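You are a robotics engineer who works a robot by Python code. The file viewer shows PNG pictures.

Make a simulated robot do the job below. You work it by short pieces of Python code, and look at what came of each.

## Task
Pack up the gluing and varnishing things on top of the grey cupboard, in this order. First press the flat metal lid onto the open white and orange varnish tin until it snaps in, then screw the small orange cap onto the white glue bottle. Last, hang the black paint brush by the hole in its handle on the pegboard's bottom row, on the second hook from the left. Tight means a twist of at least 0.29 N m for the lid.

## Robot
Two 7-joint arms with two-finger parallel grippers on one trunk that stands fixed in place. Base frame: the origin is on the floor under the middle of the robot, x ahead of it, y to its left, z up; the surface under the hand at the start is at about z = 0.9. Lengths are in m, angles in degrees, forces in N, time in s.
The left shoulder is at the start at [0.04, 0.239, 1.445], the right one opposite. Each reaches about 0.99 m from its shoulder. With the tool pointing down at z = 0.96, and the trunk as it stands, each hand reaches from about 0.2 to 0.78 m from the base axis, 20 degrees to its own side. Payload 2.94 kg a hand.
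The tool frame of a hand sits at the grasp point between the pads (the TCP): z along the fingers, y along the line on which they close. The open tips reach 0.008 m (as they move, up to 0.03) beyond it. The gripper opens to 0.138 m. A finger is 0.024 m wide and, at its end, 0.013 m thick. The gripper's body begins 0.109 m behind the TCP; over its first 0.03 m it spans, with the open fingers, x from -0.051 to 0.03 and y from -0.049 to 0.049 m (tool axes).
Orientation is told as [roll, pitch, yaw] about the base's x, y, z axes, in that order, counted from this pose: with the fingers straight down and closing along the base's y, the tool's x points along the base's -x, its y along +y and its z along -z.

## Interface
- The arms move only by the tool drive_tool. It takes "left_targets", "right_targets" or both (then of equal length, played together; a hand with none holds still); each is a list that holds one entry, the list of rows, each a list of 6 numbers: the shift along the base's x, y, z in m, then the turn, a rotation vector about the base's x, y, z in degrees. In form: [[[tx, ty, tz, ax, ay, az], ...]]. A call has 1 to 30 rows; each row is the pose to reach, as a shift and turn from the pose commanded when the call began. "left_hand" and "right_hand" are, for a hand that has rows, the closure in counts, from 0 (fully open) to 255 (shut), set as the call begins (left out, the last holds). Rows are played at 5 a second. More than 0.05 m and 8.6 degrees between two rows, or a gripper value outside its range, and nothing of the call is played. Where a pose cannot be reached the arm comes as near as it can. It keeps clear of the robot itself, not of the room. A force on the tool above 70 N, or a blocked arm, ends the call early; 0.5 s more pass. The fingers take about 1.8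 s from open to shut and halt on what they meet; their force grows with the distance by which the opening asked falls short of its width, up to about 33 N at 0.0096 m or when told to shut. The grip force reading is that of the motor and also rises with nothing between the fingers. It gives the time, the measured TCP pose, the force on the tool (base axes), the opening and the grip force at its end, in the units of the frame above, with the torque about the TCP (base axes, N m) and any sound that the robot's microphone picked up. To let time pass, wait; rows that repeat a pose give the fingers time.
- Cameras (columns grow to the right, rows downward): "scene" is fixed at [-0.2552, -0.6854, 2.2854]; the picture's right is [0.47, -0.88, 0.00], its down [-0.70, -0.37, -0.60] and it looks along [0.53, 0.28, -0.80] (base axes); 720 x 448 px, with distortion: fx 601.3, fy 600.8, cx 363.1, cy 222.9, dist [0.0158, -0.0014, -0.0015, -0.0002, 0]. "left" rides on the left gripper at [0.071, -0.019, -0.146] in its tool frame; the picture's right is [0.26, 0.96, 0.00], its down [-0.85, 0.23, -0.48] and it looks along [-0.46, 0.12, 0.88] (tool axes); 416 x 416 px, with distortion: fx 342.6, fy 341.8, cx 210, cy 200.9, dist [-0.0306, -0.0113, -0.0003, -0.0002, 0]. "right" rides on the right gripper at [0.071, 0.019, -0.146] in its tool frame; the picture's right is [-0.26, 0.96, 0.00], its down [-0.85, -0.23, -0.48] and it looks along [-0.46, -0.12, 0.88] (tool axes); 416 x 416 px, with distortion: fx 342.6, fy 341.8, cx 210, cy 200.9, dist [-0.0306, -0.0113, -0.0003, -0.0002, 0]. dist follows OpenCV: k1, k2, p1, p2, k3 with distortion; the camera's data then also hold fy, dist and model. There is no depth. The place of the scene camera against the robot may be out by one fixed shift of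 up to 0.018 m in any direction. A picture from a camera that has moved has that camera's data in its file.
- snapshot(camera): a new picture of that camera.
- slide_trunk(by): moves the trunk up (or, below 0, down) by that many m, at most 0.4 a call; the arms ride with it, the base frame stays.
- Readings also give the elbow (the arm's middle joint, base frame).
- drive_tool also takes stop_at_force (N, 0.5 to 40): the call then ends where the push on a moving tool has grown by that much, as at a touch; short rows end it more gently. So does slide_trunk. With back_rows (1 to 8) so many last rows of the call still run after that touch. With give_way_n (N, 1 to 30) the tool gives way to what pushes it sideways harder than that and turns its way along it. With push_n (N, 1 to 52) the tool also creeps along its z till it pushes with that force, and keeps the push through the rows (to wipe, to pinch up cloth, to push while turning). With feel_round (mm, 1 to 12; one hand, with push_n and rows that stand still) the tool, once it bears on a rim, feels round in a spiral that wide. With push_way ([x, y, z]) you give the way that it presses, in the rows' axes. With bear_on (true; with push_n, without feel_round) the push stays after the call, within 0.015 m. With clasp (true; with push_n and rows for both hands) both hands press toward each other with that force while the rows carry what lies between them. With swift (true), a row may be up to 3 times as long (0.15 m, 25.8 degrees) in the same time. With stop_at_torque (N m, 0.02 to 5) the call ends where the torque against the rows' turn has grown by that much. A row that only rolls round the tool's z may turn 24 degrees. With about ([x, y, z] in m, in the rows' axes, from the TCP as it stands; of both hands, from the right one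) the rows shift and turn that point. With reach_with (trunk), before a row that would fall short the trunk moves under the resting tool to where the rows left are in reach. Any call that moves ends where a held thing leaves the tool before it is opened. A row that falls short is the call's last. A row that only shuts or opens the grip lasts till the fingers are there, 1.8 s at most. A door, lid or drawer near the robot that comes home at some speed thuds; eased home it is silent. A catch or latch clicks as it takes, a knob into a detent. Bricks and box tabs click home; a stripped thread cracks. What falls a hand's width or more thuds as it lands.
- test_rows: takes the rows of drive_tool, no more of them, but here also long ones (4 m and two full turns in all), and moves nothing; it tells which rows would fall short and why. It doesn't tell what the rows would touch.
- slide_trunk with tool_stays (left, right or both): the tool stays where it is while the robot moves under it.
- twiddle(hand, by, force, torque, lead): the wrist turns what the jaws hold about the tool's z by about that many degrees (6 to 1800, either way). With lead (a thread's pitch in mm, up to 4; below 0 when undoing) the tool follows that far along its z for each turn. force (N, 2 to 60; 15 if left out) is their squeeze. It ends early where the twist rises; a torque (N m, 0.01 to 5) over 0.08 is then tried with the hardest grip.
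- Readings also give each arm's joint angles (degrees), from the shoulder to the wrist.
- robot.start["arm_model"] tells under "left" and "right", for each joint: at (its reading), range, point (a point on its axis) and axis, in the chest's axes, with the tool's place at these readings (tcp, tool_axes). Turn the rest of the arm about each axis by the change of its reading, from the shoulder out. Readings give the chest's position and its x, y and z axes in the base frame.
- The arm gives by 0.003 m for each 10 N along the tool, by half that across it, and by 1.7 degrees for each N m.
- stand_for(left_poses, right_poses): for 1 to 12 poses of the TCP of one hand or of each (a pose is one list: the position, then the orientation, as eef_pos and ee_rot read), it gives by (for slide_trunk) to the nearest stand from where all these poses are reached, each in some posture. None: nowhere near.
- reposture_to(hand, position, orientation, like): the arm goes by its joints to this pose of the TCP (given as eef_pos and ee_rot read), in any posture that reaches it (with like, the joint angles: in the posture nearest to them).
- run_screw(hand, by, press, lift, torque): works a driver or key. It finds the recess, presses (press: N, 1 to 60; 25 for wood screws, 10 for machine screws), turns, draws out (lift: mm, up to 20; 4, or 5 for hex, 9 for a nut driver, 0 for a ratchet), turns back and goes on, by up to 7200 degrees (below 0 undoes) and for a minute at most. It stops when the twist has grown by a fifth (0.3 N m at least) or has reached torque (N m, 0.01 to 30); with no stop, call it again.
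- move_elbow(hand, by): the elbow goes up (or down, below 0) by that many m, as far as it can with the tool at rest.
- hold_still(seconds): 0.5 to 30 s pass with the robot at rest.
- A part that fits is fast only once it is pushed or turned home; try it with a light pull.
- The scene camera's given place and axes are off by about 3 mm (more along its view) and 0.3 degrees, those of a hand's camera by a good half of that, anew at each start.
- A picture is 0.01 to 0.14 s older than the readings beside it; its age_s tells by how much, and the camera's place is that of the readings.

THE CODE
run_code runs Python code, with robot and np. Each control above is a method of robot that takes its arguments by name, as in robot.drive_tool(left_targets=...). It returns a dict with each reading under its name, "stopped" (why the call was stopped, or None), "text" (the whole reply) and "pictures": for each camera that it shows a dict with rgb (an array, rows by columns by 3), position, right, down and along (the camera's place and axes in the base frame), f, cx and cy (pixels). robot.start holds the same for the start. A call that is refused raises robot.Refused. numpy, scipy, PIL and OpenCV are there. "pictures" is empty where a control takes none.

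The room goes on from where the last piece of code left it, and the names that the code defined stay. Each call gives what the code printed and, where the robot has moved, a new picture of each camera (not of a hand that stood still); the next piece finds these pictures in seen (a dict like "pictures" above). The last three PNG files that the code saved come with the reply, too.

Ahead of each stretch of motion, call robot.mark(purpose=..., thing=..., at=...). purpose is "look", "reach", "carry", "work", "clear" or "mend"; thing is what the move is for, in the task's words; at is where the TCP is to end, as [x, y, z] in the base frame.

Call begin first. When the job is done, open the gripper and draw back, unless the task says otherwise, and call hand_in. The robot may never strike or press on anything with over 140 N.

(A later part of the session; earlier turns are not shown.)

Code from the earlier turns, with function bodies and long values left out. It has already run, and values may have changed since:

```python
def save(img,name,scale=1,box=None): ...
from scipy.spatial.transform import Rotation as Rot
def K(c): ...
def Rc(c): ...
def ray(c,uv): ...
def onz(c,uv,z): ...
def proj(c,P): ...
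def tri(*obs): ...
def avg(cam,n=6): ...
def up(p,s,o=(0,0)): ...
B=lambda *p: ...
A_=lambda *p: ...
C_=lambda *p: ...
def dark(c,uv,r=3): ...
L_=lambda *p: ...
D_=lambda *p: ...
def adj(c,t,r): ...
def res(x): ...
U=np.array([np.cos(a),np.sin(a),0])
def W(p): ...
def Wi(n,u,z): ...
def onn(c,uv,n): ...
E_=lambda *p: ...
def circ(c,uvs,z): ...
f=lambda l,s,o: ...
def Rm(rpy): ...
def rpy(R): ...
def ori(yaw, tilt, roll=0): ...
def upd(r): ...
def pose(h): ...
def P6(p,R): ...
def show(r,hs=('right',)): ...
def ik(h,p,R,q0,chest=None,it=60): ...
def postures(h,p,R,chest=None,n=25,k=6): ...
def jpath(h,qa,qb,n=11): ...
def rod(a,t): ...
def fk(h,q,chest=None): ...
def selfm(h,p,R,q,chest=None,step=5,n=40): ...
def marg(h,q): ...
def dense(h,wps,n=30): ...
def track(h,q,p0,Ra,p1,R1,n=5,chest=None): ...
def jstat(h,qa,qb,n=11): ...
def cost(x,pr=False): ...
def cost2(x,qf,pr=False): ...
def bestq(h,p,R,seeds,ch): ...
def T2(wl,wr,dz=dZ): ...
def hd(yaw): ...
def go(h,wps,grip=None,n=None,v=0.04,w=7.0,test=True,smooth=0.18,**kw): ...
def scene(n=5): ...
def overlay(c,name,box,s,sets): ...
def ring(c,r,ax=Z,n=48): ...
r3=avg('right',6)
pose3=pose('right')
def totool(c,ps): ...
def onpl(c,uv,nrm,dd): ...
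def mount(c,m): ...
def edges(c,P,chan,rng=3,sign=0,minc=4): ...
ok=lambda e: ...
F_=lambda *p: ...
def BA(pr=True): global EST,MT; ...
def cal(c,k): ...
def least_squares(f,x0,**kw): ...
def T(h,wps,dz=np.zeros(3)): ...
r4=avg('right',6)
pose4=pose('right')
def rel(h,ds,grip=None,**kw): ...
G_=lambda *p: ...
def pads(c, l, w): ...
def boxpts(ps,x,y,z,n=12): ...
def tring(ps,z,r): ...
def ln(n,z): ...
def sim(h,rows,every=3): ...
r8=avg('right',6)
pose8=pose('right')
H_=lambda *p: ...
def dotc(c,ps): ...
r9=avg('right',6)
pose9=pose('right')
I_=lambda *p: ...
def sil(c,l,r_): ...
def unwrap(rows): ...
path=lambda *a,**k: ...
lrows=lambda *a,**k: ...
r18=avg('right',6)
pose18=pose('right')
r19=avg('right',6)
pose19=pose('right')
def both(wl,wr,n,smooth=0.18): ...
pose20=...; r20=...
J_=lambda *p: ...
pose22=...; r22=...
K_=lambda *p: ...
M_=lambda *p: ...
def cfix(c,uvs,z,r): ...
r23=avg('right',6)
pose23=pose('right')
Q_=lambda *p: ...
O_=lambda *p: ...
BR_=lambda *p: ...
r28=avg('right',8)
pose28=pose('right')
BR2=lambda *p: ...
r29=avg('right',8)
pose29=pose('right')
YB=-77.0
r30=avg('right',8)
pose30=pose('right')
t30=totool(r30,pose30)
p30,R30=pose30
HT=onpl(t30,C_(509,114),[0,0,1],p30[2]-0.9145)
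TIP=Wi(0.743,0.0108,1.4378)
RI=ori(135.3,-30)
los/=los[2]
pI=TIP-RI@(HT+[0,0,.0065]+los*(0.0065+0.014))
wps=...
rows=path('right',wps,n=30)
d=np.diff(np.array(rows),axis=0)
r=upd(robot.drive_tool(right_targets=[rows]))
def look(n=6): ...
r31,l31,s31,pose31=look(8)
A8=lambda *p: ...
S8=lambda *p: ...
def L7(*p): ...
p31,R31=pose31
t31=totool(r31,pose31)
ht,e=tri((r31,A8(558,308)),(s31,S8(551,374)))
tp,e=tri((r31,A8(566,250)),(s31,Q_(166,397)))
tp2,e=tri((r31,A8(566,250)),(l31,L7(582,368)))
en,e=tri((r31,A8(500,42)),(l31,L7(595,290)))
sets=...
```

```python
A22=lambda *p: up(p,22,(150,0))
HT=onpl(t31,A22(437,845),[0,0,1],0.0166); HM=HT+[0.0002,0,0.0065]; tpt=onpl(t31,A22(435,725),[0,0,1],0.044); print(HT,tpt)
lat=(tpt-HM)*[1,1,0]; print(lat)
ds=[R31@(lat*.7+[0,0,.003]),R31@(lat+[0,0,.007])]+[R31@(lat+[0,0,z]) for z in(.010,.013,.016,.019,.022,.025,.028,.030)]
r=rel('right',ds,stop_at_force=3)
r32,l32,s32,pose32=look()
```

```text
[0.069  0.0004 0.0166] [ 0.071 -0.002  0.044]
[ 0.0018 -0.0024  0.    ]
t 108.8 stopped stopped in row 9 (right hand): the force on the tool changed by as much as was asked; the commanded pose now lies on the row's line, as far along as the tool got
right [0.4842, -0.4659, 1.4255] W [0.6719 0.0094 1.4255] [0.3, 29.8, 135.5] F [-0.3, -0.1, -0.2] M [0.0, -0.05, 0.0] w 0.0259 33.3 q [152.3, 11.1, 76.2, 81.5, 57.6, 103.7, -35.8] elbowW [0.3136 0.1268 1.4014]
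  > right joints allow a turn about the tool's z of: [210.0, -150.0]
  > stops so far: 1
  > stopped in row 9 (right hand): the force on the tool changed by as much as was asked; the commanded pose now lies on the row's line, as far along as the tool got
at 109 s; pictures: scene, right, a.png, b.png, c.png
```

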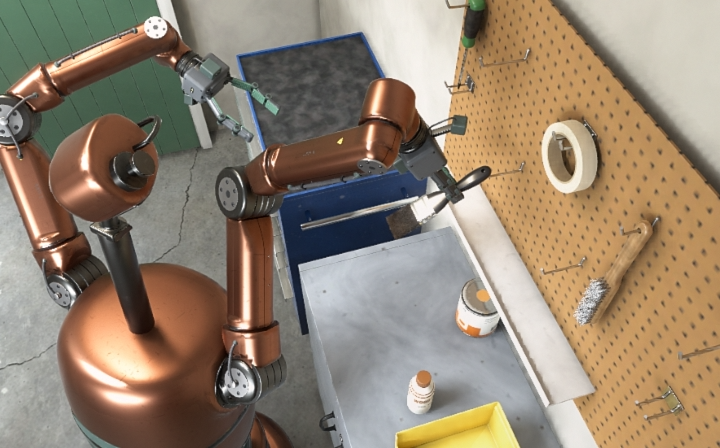

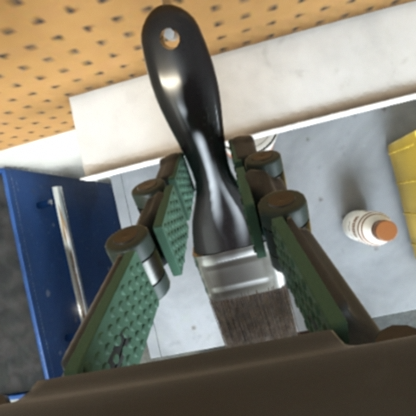

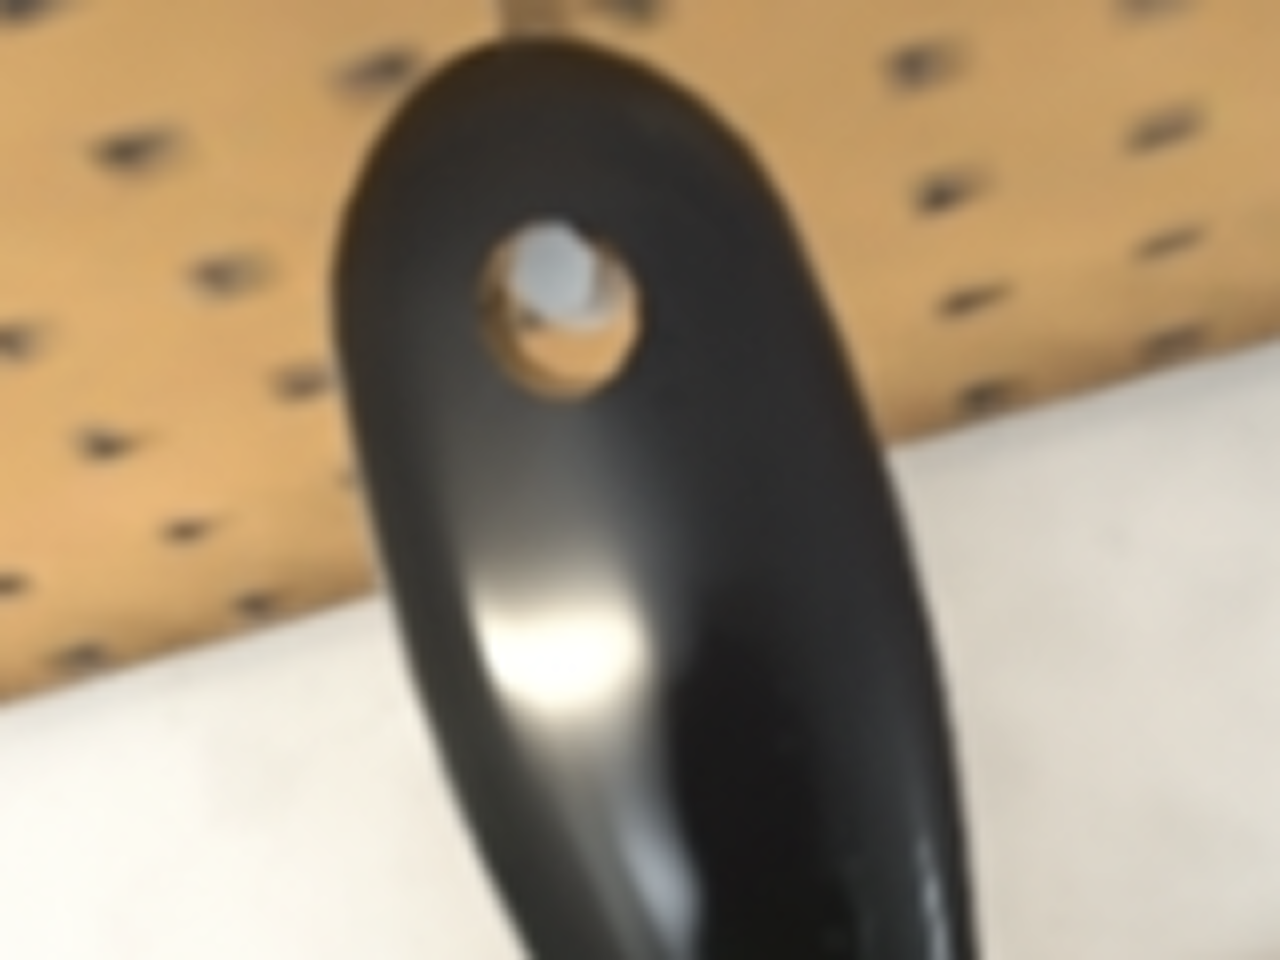

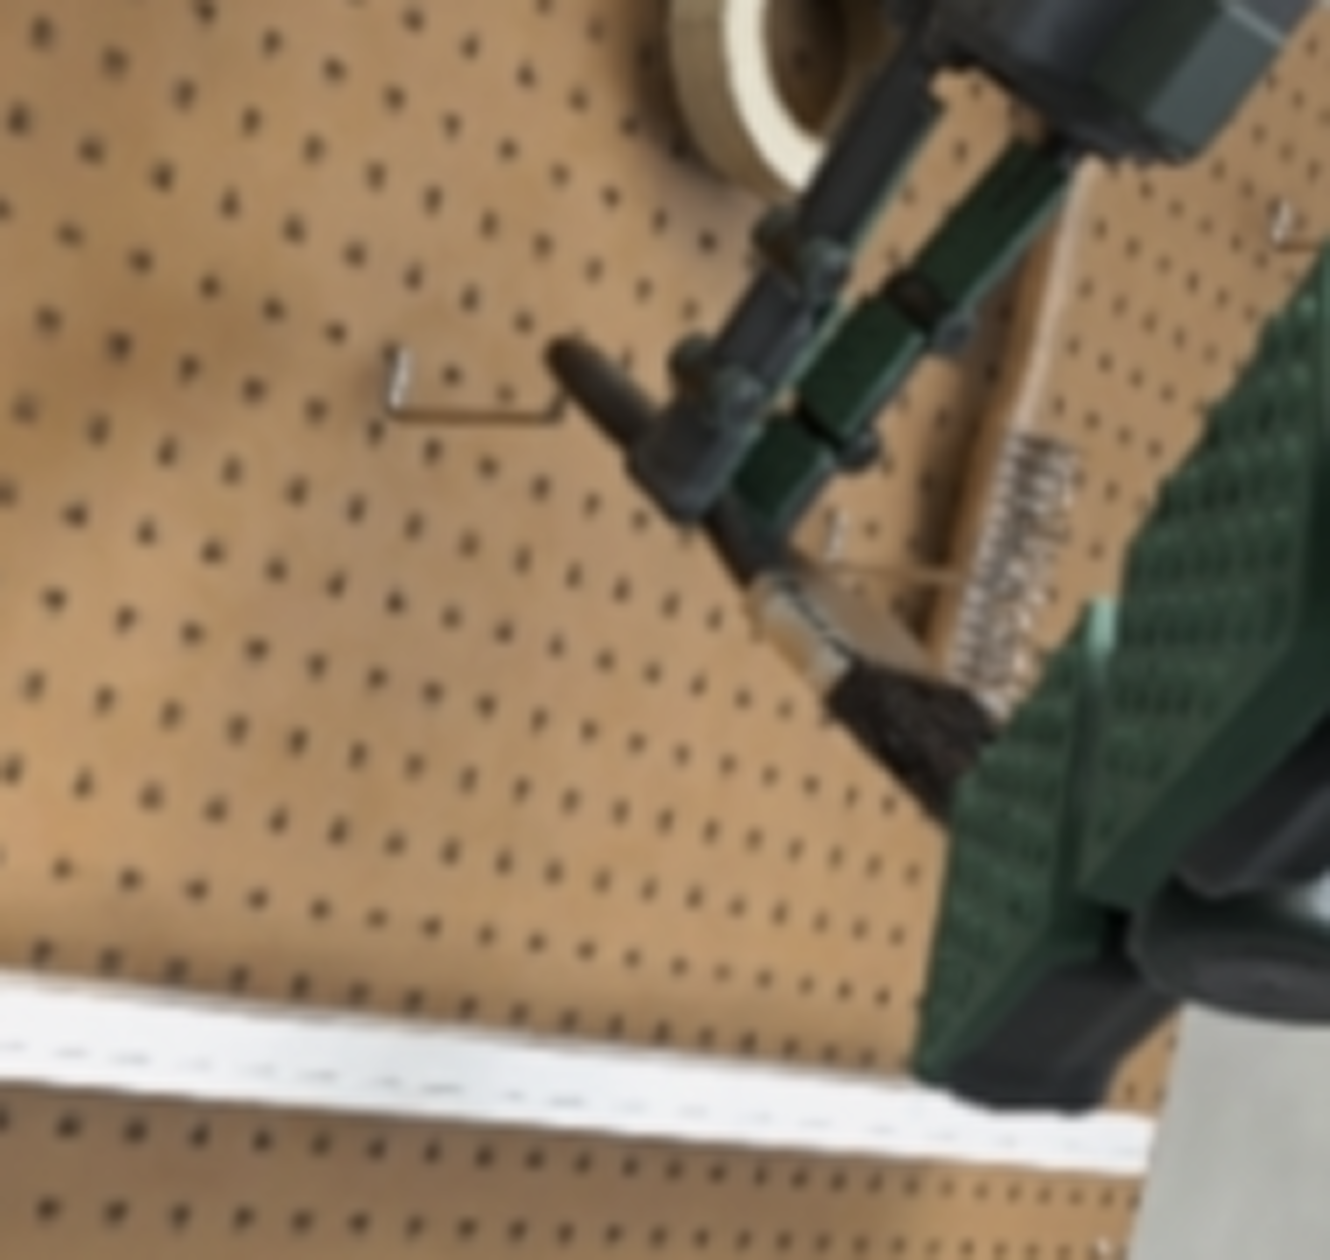

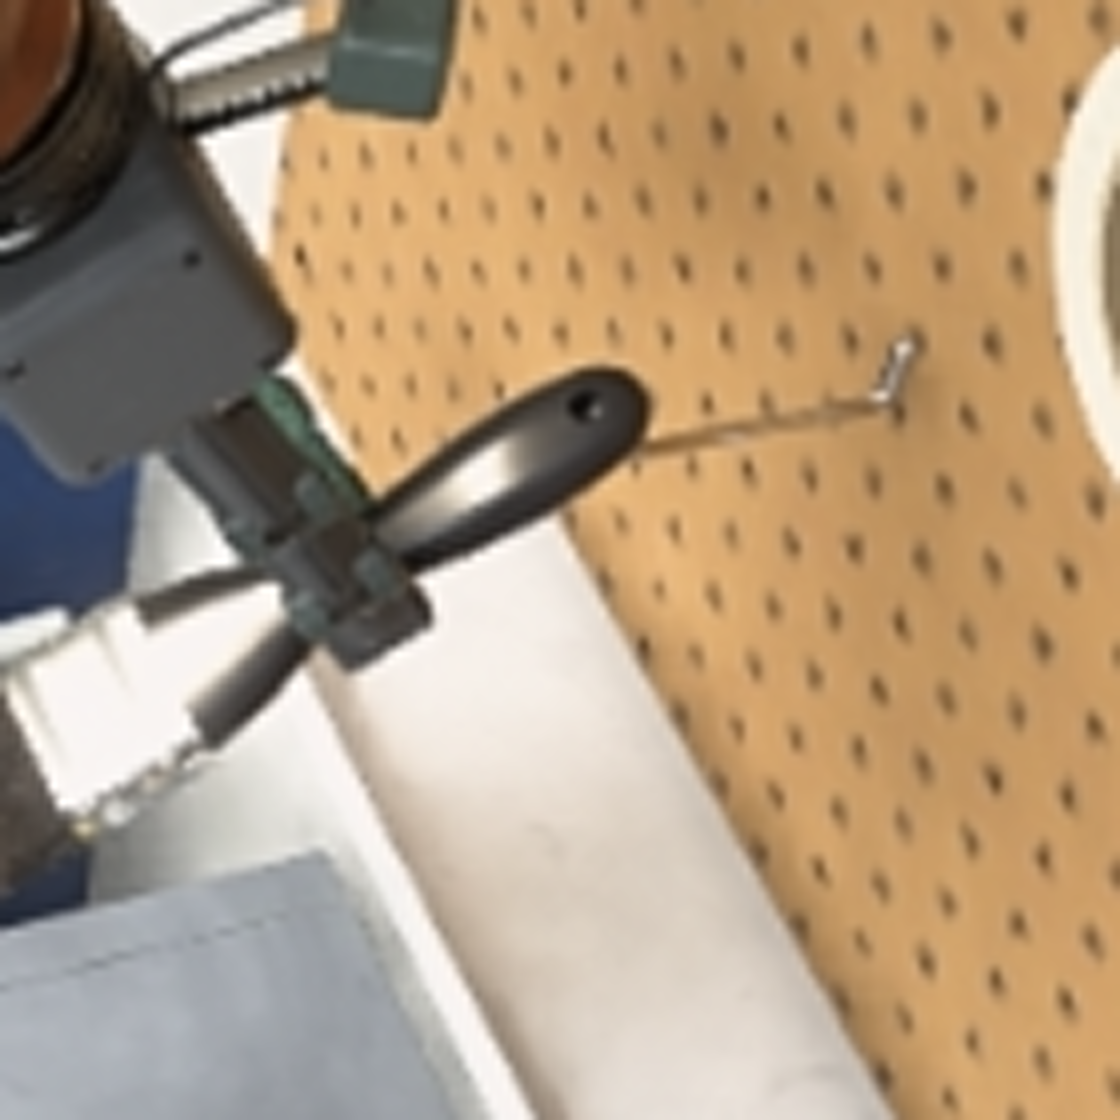

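```python
p32,R32=pose32; t32=totool(r32,pose32)
tpt=onpl(t32,A8(551,270),[0,0,1],0.0215); print(tpt,R32.T@(tri((r32,A8(551,270)),(s32,Q_(166,397)))[0]-p32))
lat=(tpt-HM)*[1,1,0]; print(lat)
ds=[R32@(lat*.6),R32@lat]+[R32@(lat+[0,0,z]) for z in(.001,.0025,.004,.0055,.007,.0085)]
r=rel('right',ds,stop_at_force=3)
r33,l33,s33,pose33=look()
```

```text
[ 0.0696 -0.0001  0.0215] [ 0.0686 -0.0002  0.0231]
[ 0.0004 -0.0005 -0.    ]
t 110.7 stopped None
right [0.4881, -0.4681, 1.4195] W [0.6762 0.0106 1.4195] [0.3, 29.8, 135.5] F [-0.5, -0.1, -1.1] M [-0.03, -0.01, 0.0] w 0.0259 32.7 q [151.7, 10.9, 76.5, 82.4, 58.0, 103.0, -36.0] elbowW [0.3146 0.1283 1.3998]
  > right joints allow a turn about the tool's z of: [210.0, -150.0]
  > stops so far: 1
at 111 s; pictures: scene, right, a.png, b.png, c.png
```

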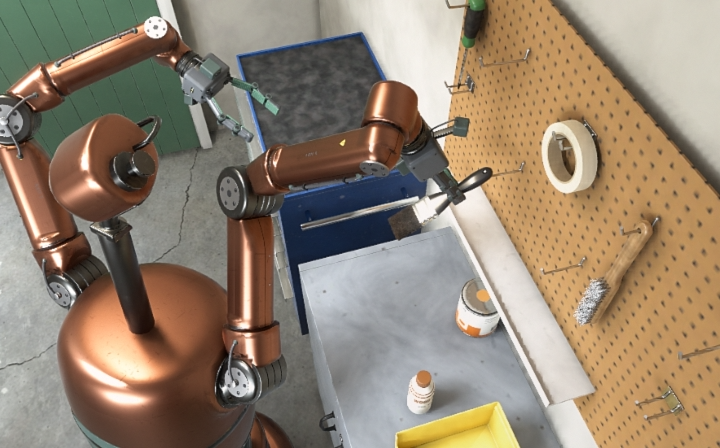

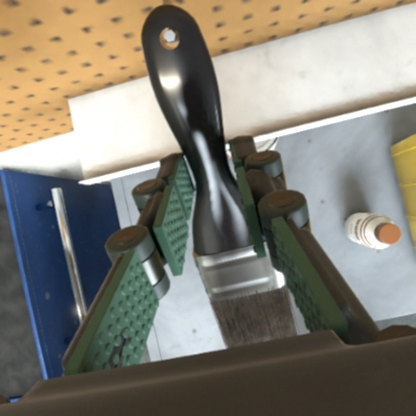

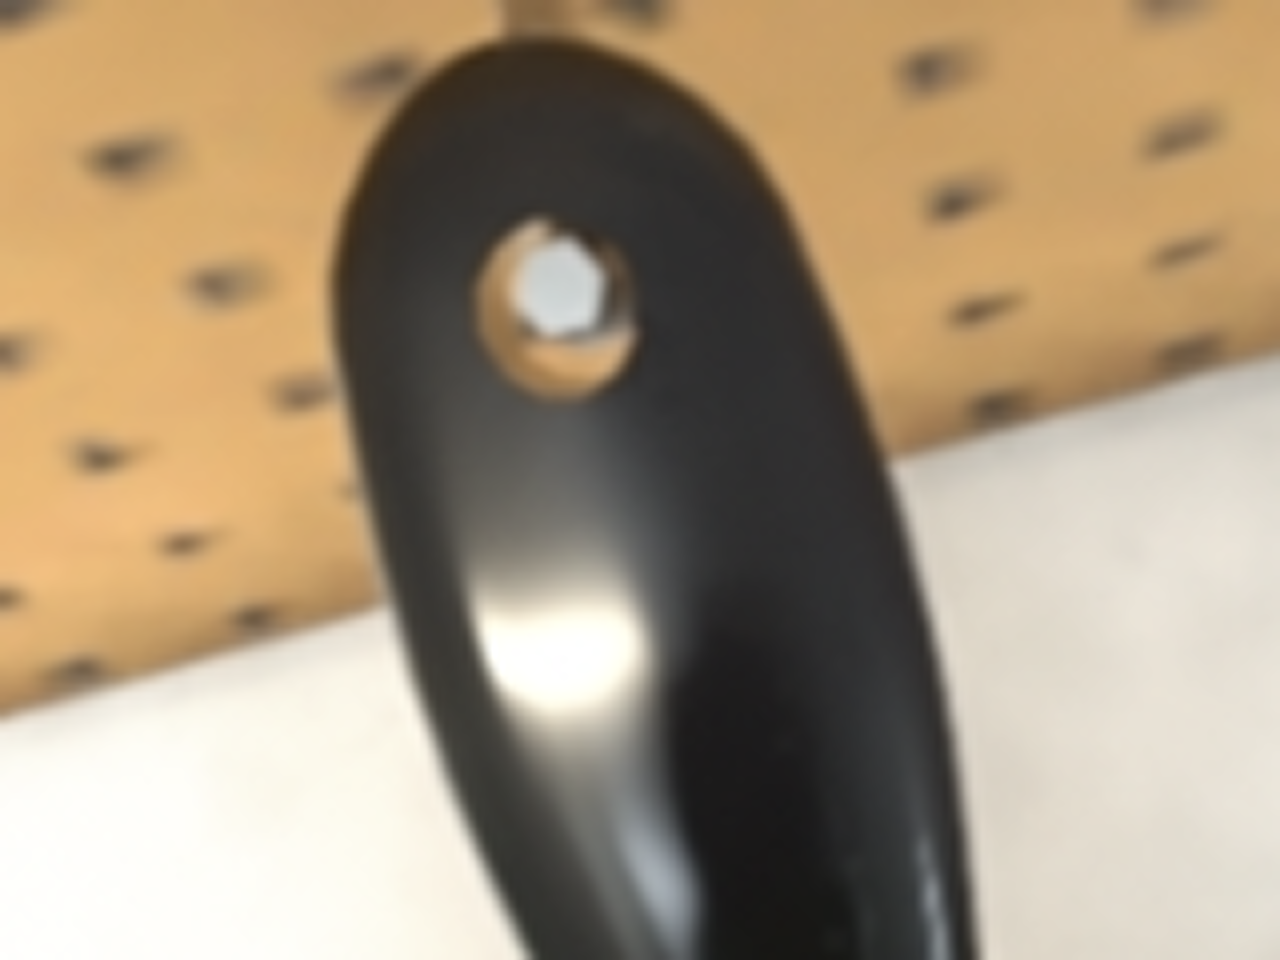

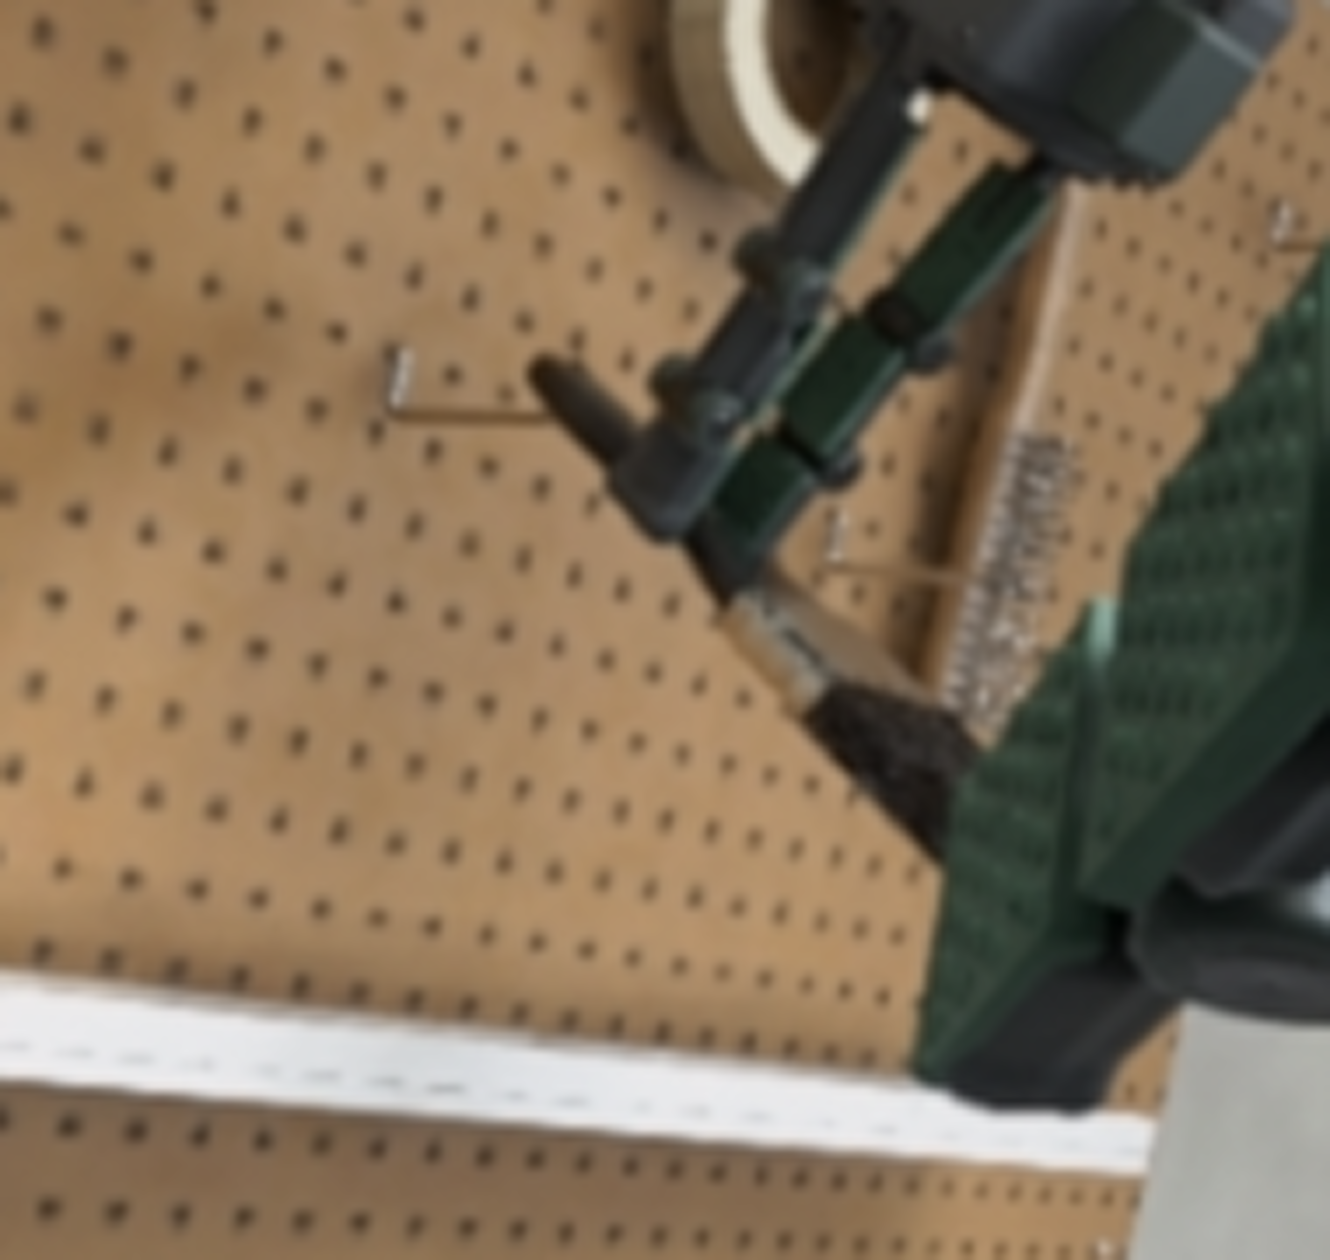

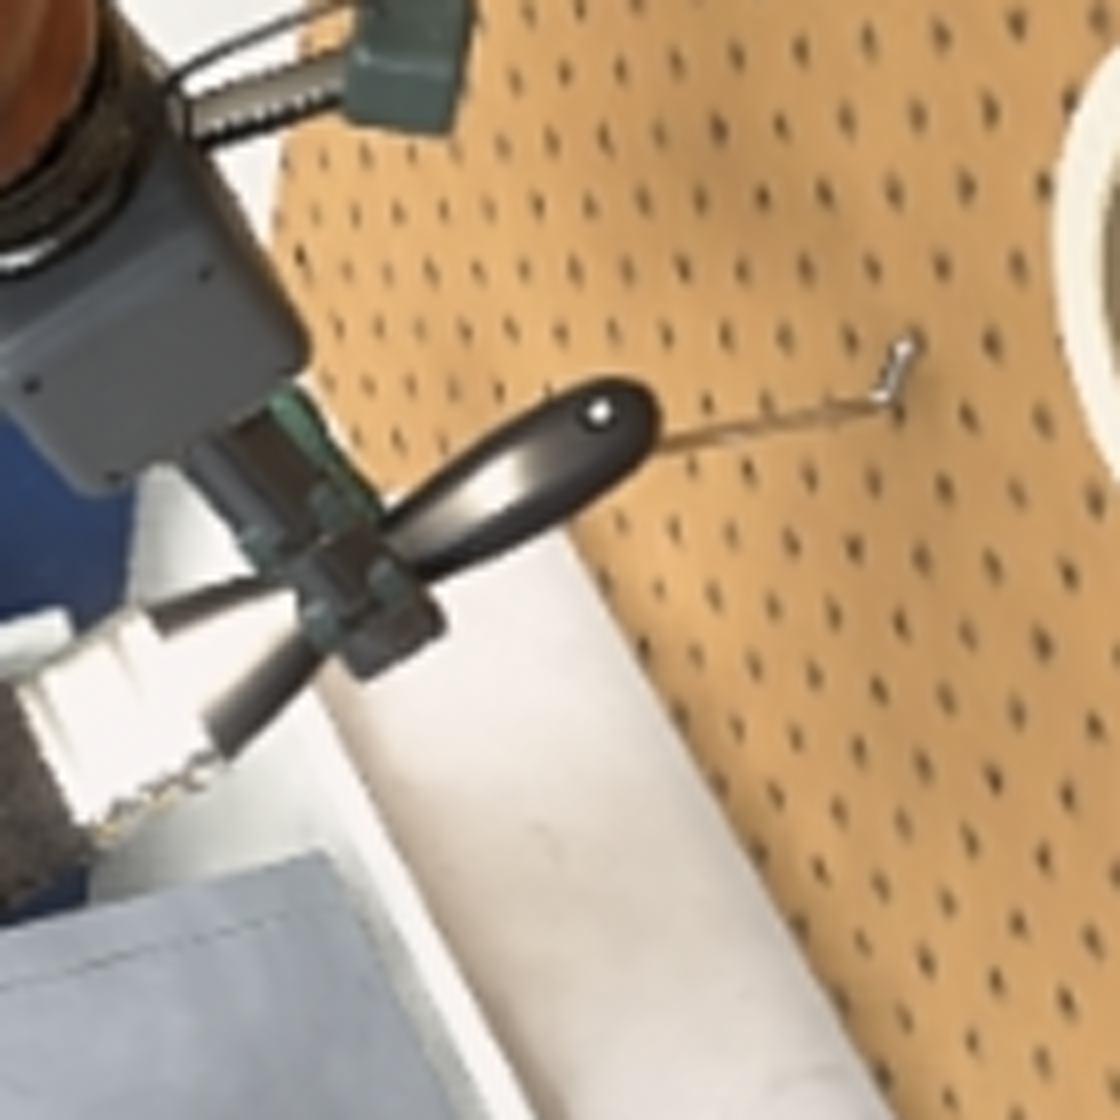

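```python
TC=[totool(c,ps) for c,ps in((r18,pose18),(r19,pose19),(r20,pose20),(r22,pose22),(r23,pose23),(r28,pose28),(r29,pose29),(r30,pose30),(r31,pose31),(r32,pose32),(r33,pose33),(r3,pose3),(r4,pose4),(r8,pose8),(r9,pose9))]
cp=np.array([t['position'] for t in TC]); print(cp.mean(0),cp.std(0))
tc=dict(t31); tc['position']=cp.mean(0)
for k in('right','down','along'): tc[k]=np.mean([t[k] for t in TC],0)
def cpose(c): R=Rc(c).T@Rc(tc); return np.array(c['position'])-R@tc['position'],R
HT=onpl(tc,A22(437,845),[0,0,1],0.0166); HM=HT+[0,0,0.0065]
for c,uv,z in((r31,A22(435,725),0.0435),(r32,A8(551,270),0.023),(r33,A8(558,288),0.0148)):
    p,R=cpose(c); q=onpl(tc,uv,[0,0,1],z); print(W(p),rpy(R),q-HT,W(p+R@q))
p33,R33=cpose(r33); TP=p33+R33@onpl(tc,A8(558,288),[0,0,1],0.0148); T2d=W(TP)[[0,2]]
Bd=T2d+0.0188*np.array([np.cos(np.radians(63)),-np.sin(np.radians(63))]); sd_=np.array([np.cos(np.radians(4.5)),-np.sin(np.radians(4.5))]); td=(Bd-T2d)/0.0188
wire=np.r_[T2d+np.outer(np.linspace(0,.0188,95),td),Bd+np.outer(np.linspace(0,.04,200),sd_)]
def clr(c,t):
    z=np.array([np.sin(np.radians(t)),-np.cos(np.radians(t))]); x=np.array([-z[1],z[0]]); a=np.abs((wire-c)@x); b=np.abs((wire-c)@z)
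    dx=0.0045-a; dz=b-0.0065; return np.where((dx>0)&(dz>0),np.hypot(dx,dz),np.maximum(dx,dz)).min()-0.0021
plan=[]
for s,t in zip(np.interp(np.arange(1,17),[0,2,4,14,16],[-.0105,-.0075,-.0055,.0045,.0075]),np.interp(np.arange(1,17),[0,2,14,16],[30,33,69,73])):
    c0=Bd+(td if s<0 else sd_)*s; x=np.array([np.cos(np.radians(t)),np.sin(np.radians(t))]); o=max(np.arange(-.003,.004,.0001),key=lambda o:clr(c0+o*x,t)); plan.append((c0+o*x,t)); print(round(s,4),round(t),round(o,4),round(clr(c0+o*x,t),4),plan[-1][0])
print('now',W(p33+R33@HM))
def hrows(plan,p0,Ra,u):
    rows=[]
    for c,t in plan:
        R=ori(135.3,-t); p=Wi(c[0],u,c[1])-R@HM; rows.append([float(a) for a in np.r_[p-p0,Rot.from_matrix(R@Ra.T).as_rotvec(degrees=True)]])
    return rows
UH=W(TP)[1]; rows=hrows(plan,p33,R33,UH); print(robot.test_rows(right_targets=[rows])['text']); sim('right',rows,4)
```

```text
[ 0.0708  0.0191 -0.1458] [0.0009 0.0008 0.0007]
[0.6608 0.0074 1.4432] [  0.2842  29.9713 135.4094] [ 0.0019 -0.0024  0.0269] [0.743  0.0094 1.4404]
[0.6712 0.0093 1.4266] [  0.4168  29.7088 135.5521] [ 0.0018 -0.0006  0.0064] [0.7432 0.0097 1.4412]
[0.6773 0.0106 1.419 ] [  0.4038  29.8374 135.5165] [ 0.0009  0.0005 -0.0018] [0.7444 0.01   1.4404]
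-0.009 32 -0.0 0.0019 [0.7488 1.4317]
-0.0075 33 -0.0 0.0017 [0.7495 1.4304]
-0.0065 36 -0.0 0.0013 [0.75   1.4295]
-0.0055 39 0.0002 0.0011 [0.7506 1.4287]
-0.0045 42 0.0004 0.0008 [0.7512 1.428 ]
-0.0035 45 0.0007 0.0006 [0.7518 1.4273]
-0.0025 48 0.001 0.0004 [0.7525 1.4266]
-0.0015 51 0.0014 0.0004 [0.7531 1.4261]
-0.0005 54 0.0018 0.0003 [0.7538 1.4256]
0.0005 57 0.0018 0.0003 [0.7544 1.4251]
0.0015 60 0.0014 0.0004 [0.7551 1.4248]
0.0025 63 0.001 0.0004 [0.7559 1.4244]
0.0035 66 0.0006 0.0005 [0.7567 1.424 ]
0.0045 69 0.0004 0.0007 [0.7576 1.4237]
0.006 71 0.0001 0.0007 [0.7589 1.4233]
0.0075 73 -0.0 0.0009 [0.7604 1.4231]
now [0.7477 0.0104 1.4328]
every row is in reach
3 [150.   4.  76.  96.  63.  93. -41.] tcp [0.682 0.01  1.404] wr [0.521 0.01  1.604] hub [ 0.468 -0.07   1.561] elb [0.29 0.16 1.38] 0.0
7 [147.  -3.  77. 110.  73.  81. -47.] tcp [0.691 0.01  1.388] wr [0.492 0.01  1.55 ] hub [ 0.443 -0.062  1.49 ] elb [0.26 0.2  1.34] 0.0
11 [144.  -9.  78. 123.  87.  70. -55.] tcp [0.703 0.01  1.375] wr [0.474 0.01  1.492] hub [ 0.435 -0.05   1.415] elb [0.25 0.22 1.31] 0.0
15 [139. -13.  81. 131. 104.  64. -63.] tcp [0.717 0.01  1.365] wr [0.472 0.01  1.441] hub [ 0.444 -0.038  1.351] elb [0.25 0.24 1.27] 0.0
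at 111 s; pictures: scene
```

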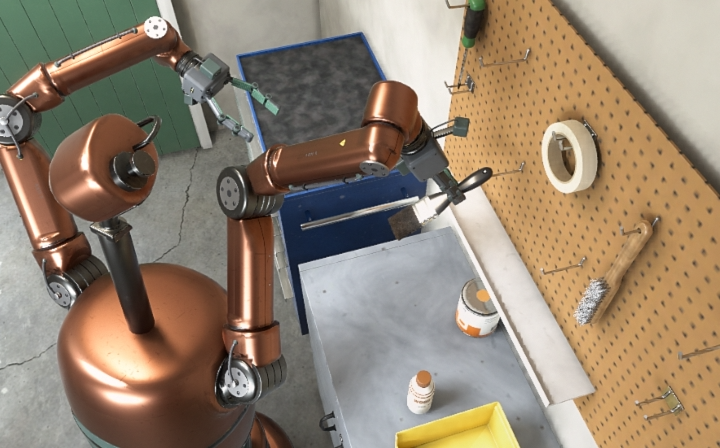

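```python
r=upd(robot.drive_tool(right_targets=[rows[:9]],stop_at_force=5)); show(r)
r34,l34,s34,pose34=look(); p,R=cpose(r34); print(W(p+R@HM),rpy(R),plan[8],'tip px',(proj(r34,TP)[0]-[100,0]+.5)*8)
```

```text
t 113.1 stopped None
right [0.5008, -0.4812, 1.3845] W [0.6944 0.0102 1.3845] [0.0, 54.0, 135.2] F [-1.2, 0.3, -2.4] M [0.01, 0.04, 0.02] w 0.0259 32.9 q [145.9, -5.2, 76.1, 113.9, 76.2, 78.5, -48.8] elbowW [0.2626 0.2051 1.3324]
  > right joints allow a turn about the tool's z of: [220.0, -130.0]
  > stops so far: 1
[0.7515 0.011  1.4255] [ -0.0436  53.9278 135.2324] (array([0.7538, 1.4256]), np.float64(54.0)) tip px [511.7732 146.3138]
at 113 s; pictures: scene, right, a.png, b.png, c.png
```

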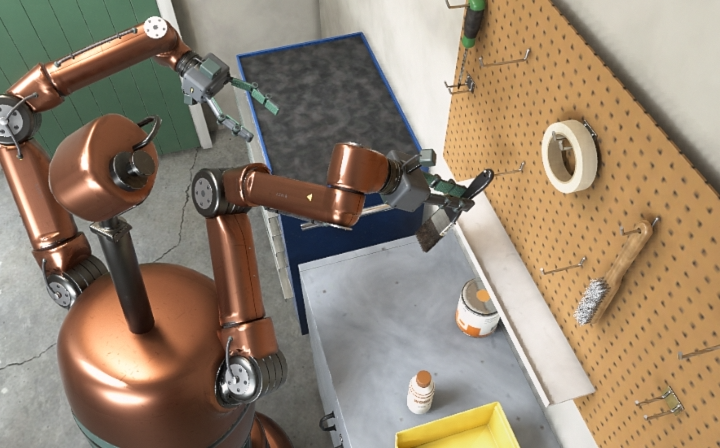

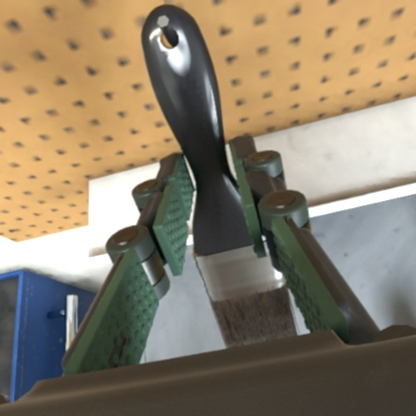

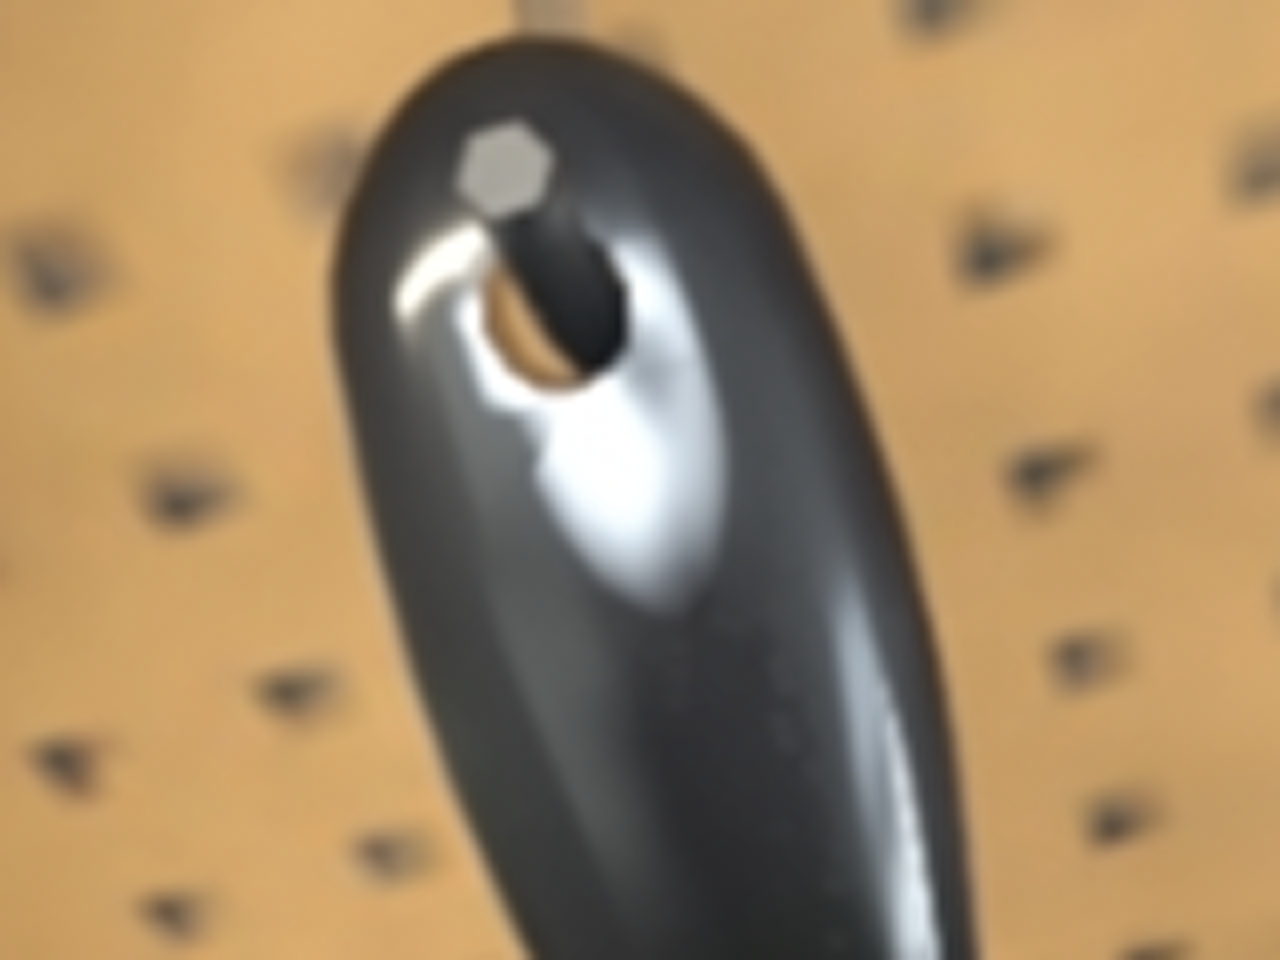

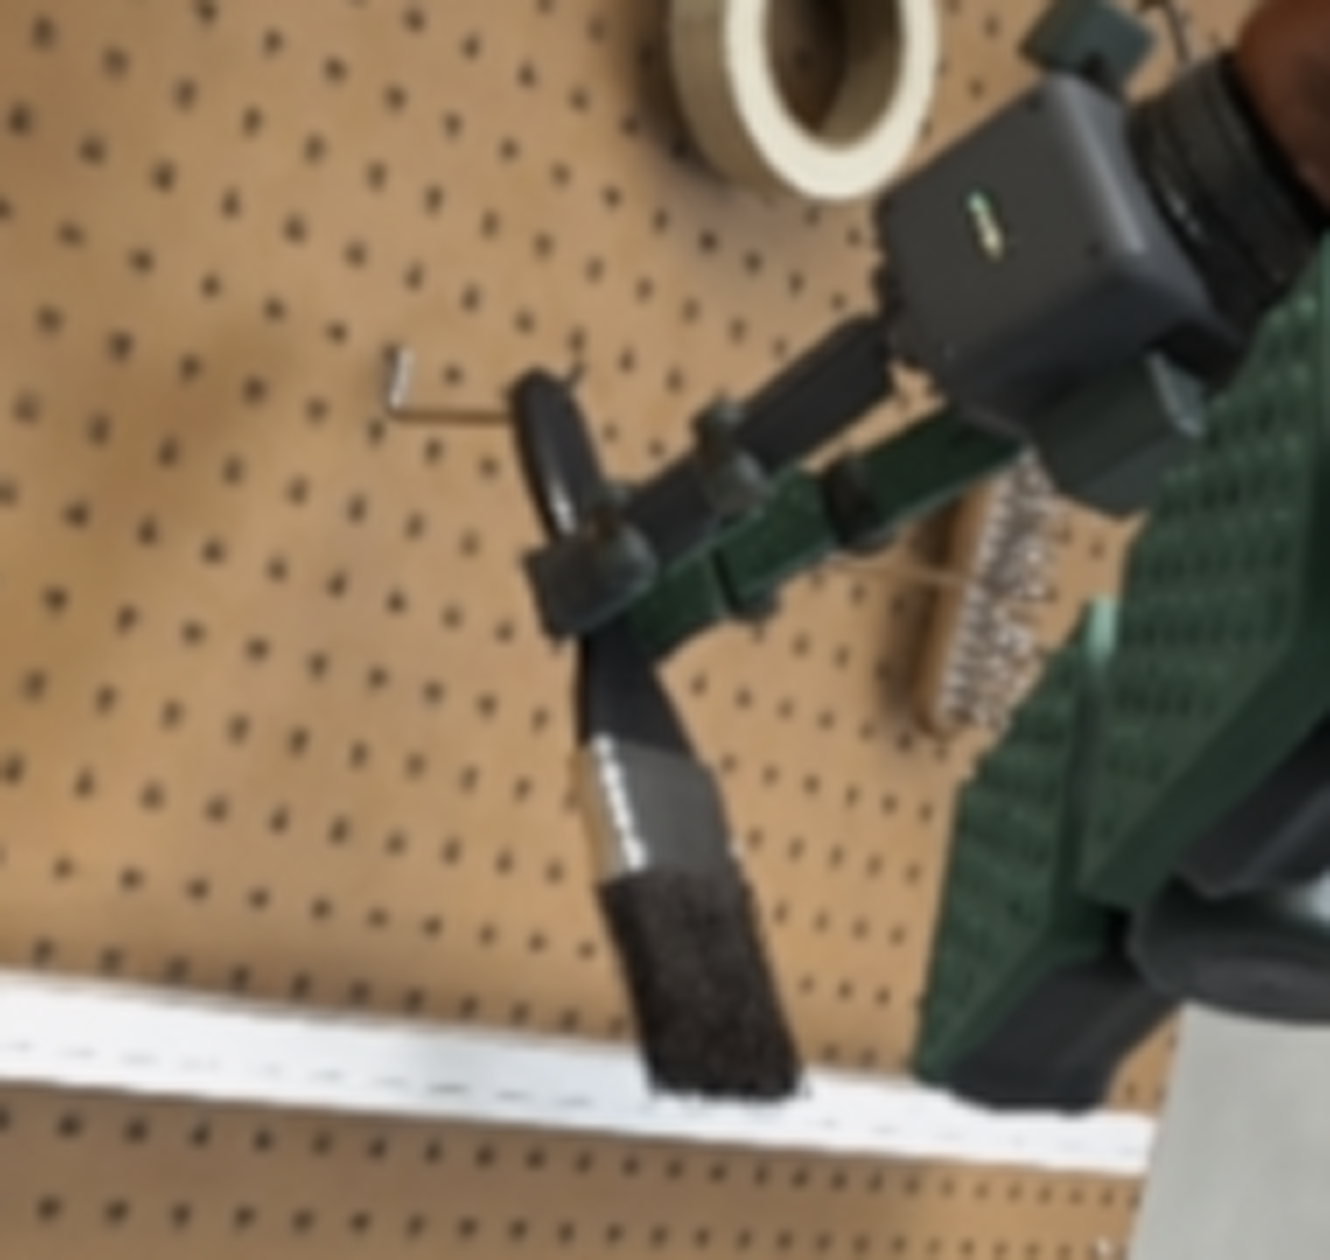

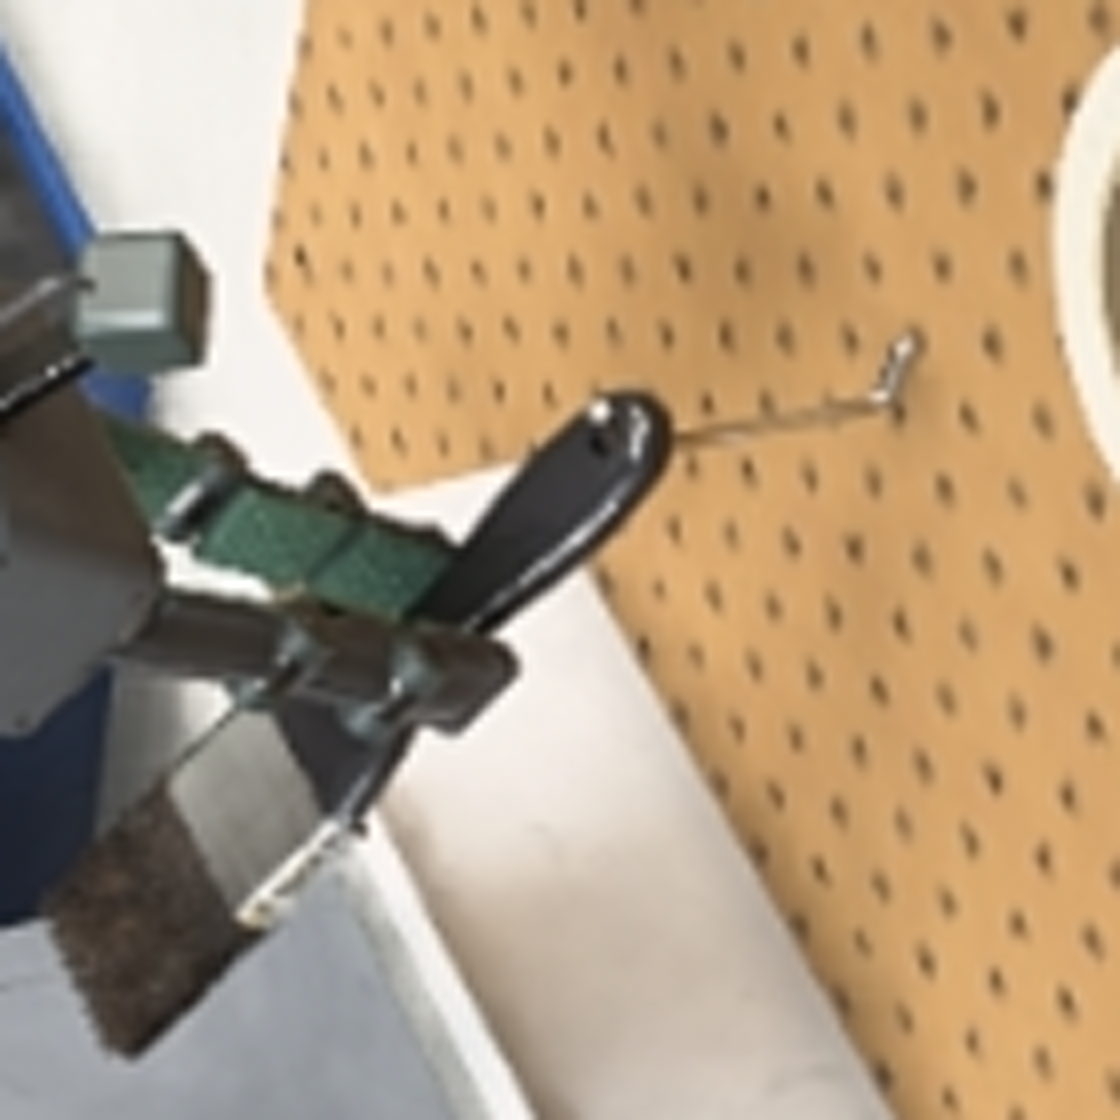

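```python
def hpose(c,t): R=ori(135.3,-t); return Wi(c[0],UH,c[1])-R@HM,R
pa,Ra=hpose(*plan[8])
plan2=[(c+np.array([-0.0003,-0.0012]),t) for c,t in plan[9:]]
rows2=hrows(plan2,pa,Ra,UH); print(robot.test_rows(right_targets=[rows2])['text'])
r=upd(robot.drive_tool(right_targets=[rows2],stop_at_force=5)); show(r)
r35,l35,s35,pose35=look(); p,R=cpose(r35); print(W(p+R@HM),rpy(R),plan2[-1],'bristle end',W(p+R@np.array([-.1436,0,.024])))
```

```text
every row is in reach
t 115.2 stopped None
right [0.5155, -0.4972, 1.3634] W [0.7161 0.0092 1.3634] [-0.9, 73.2, 134.2] F [-0.1, -0.1, 2.3] M [-0.12, -0.1, -0.01] w 0.0259 32.9 q [137.9, -13.2, 80.3, 131.4, 104.5, 64.1, -62.8] elbowW [0.2562 0.2412 1.2684]
  > right joints allow a turn about the tool's z of: [240.0, -110.0]
  > stops so far: 1
[0.7588 0.0092 1.4235] [ -0.7311  73.0918 134.3991] (array([0.7601, 1.4219]), np.float64(73.0)) bristle end [0.6982 0.0104 1.2208]
at 115 s; pictures: scene, right, a.png, b.png, c.png
```

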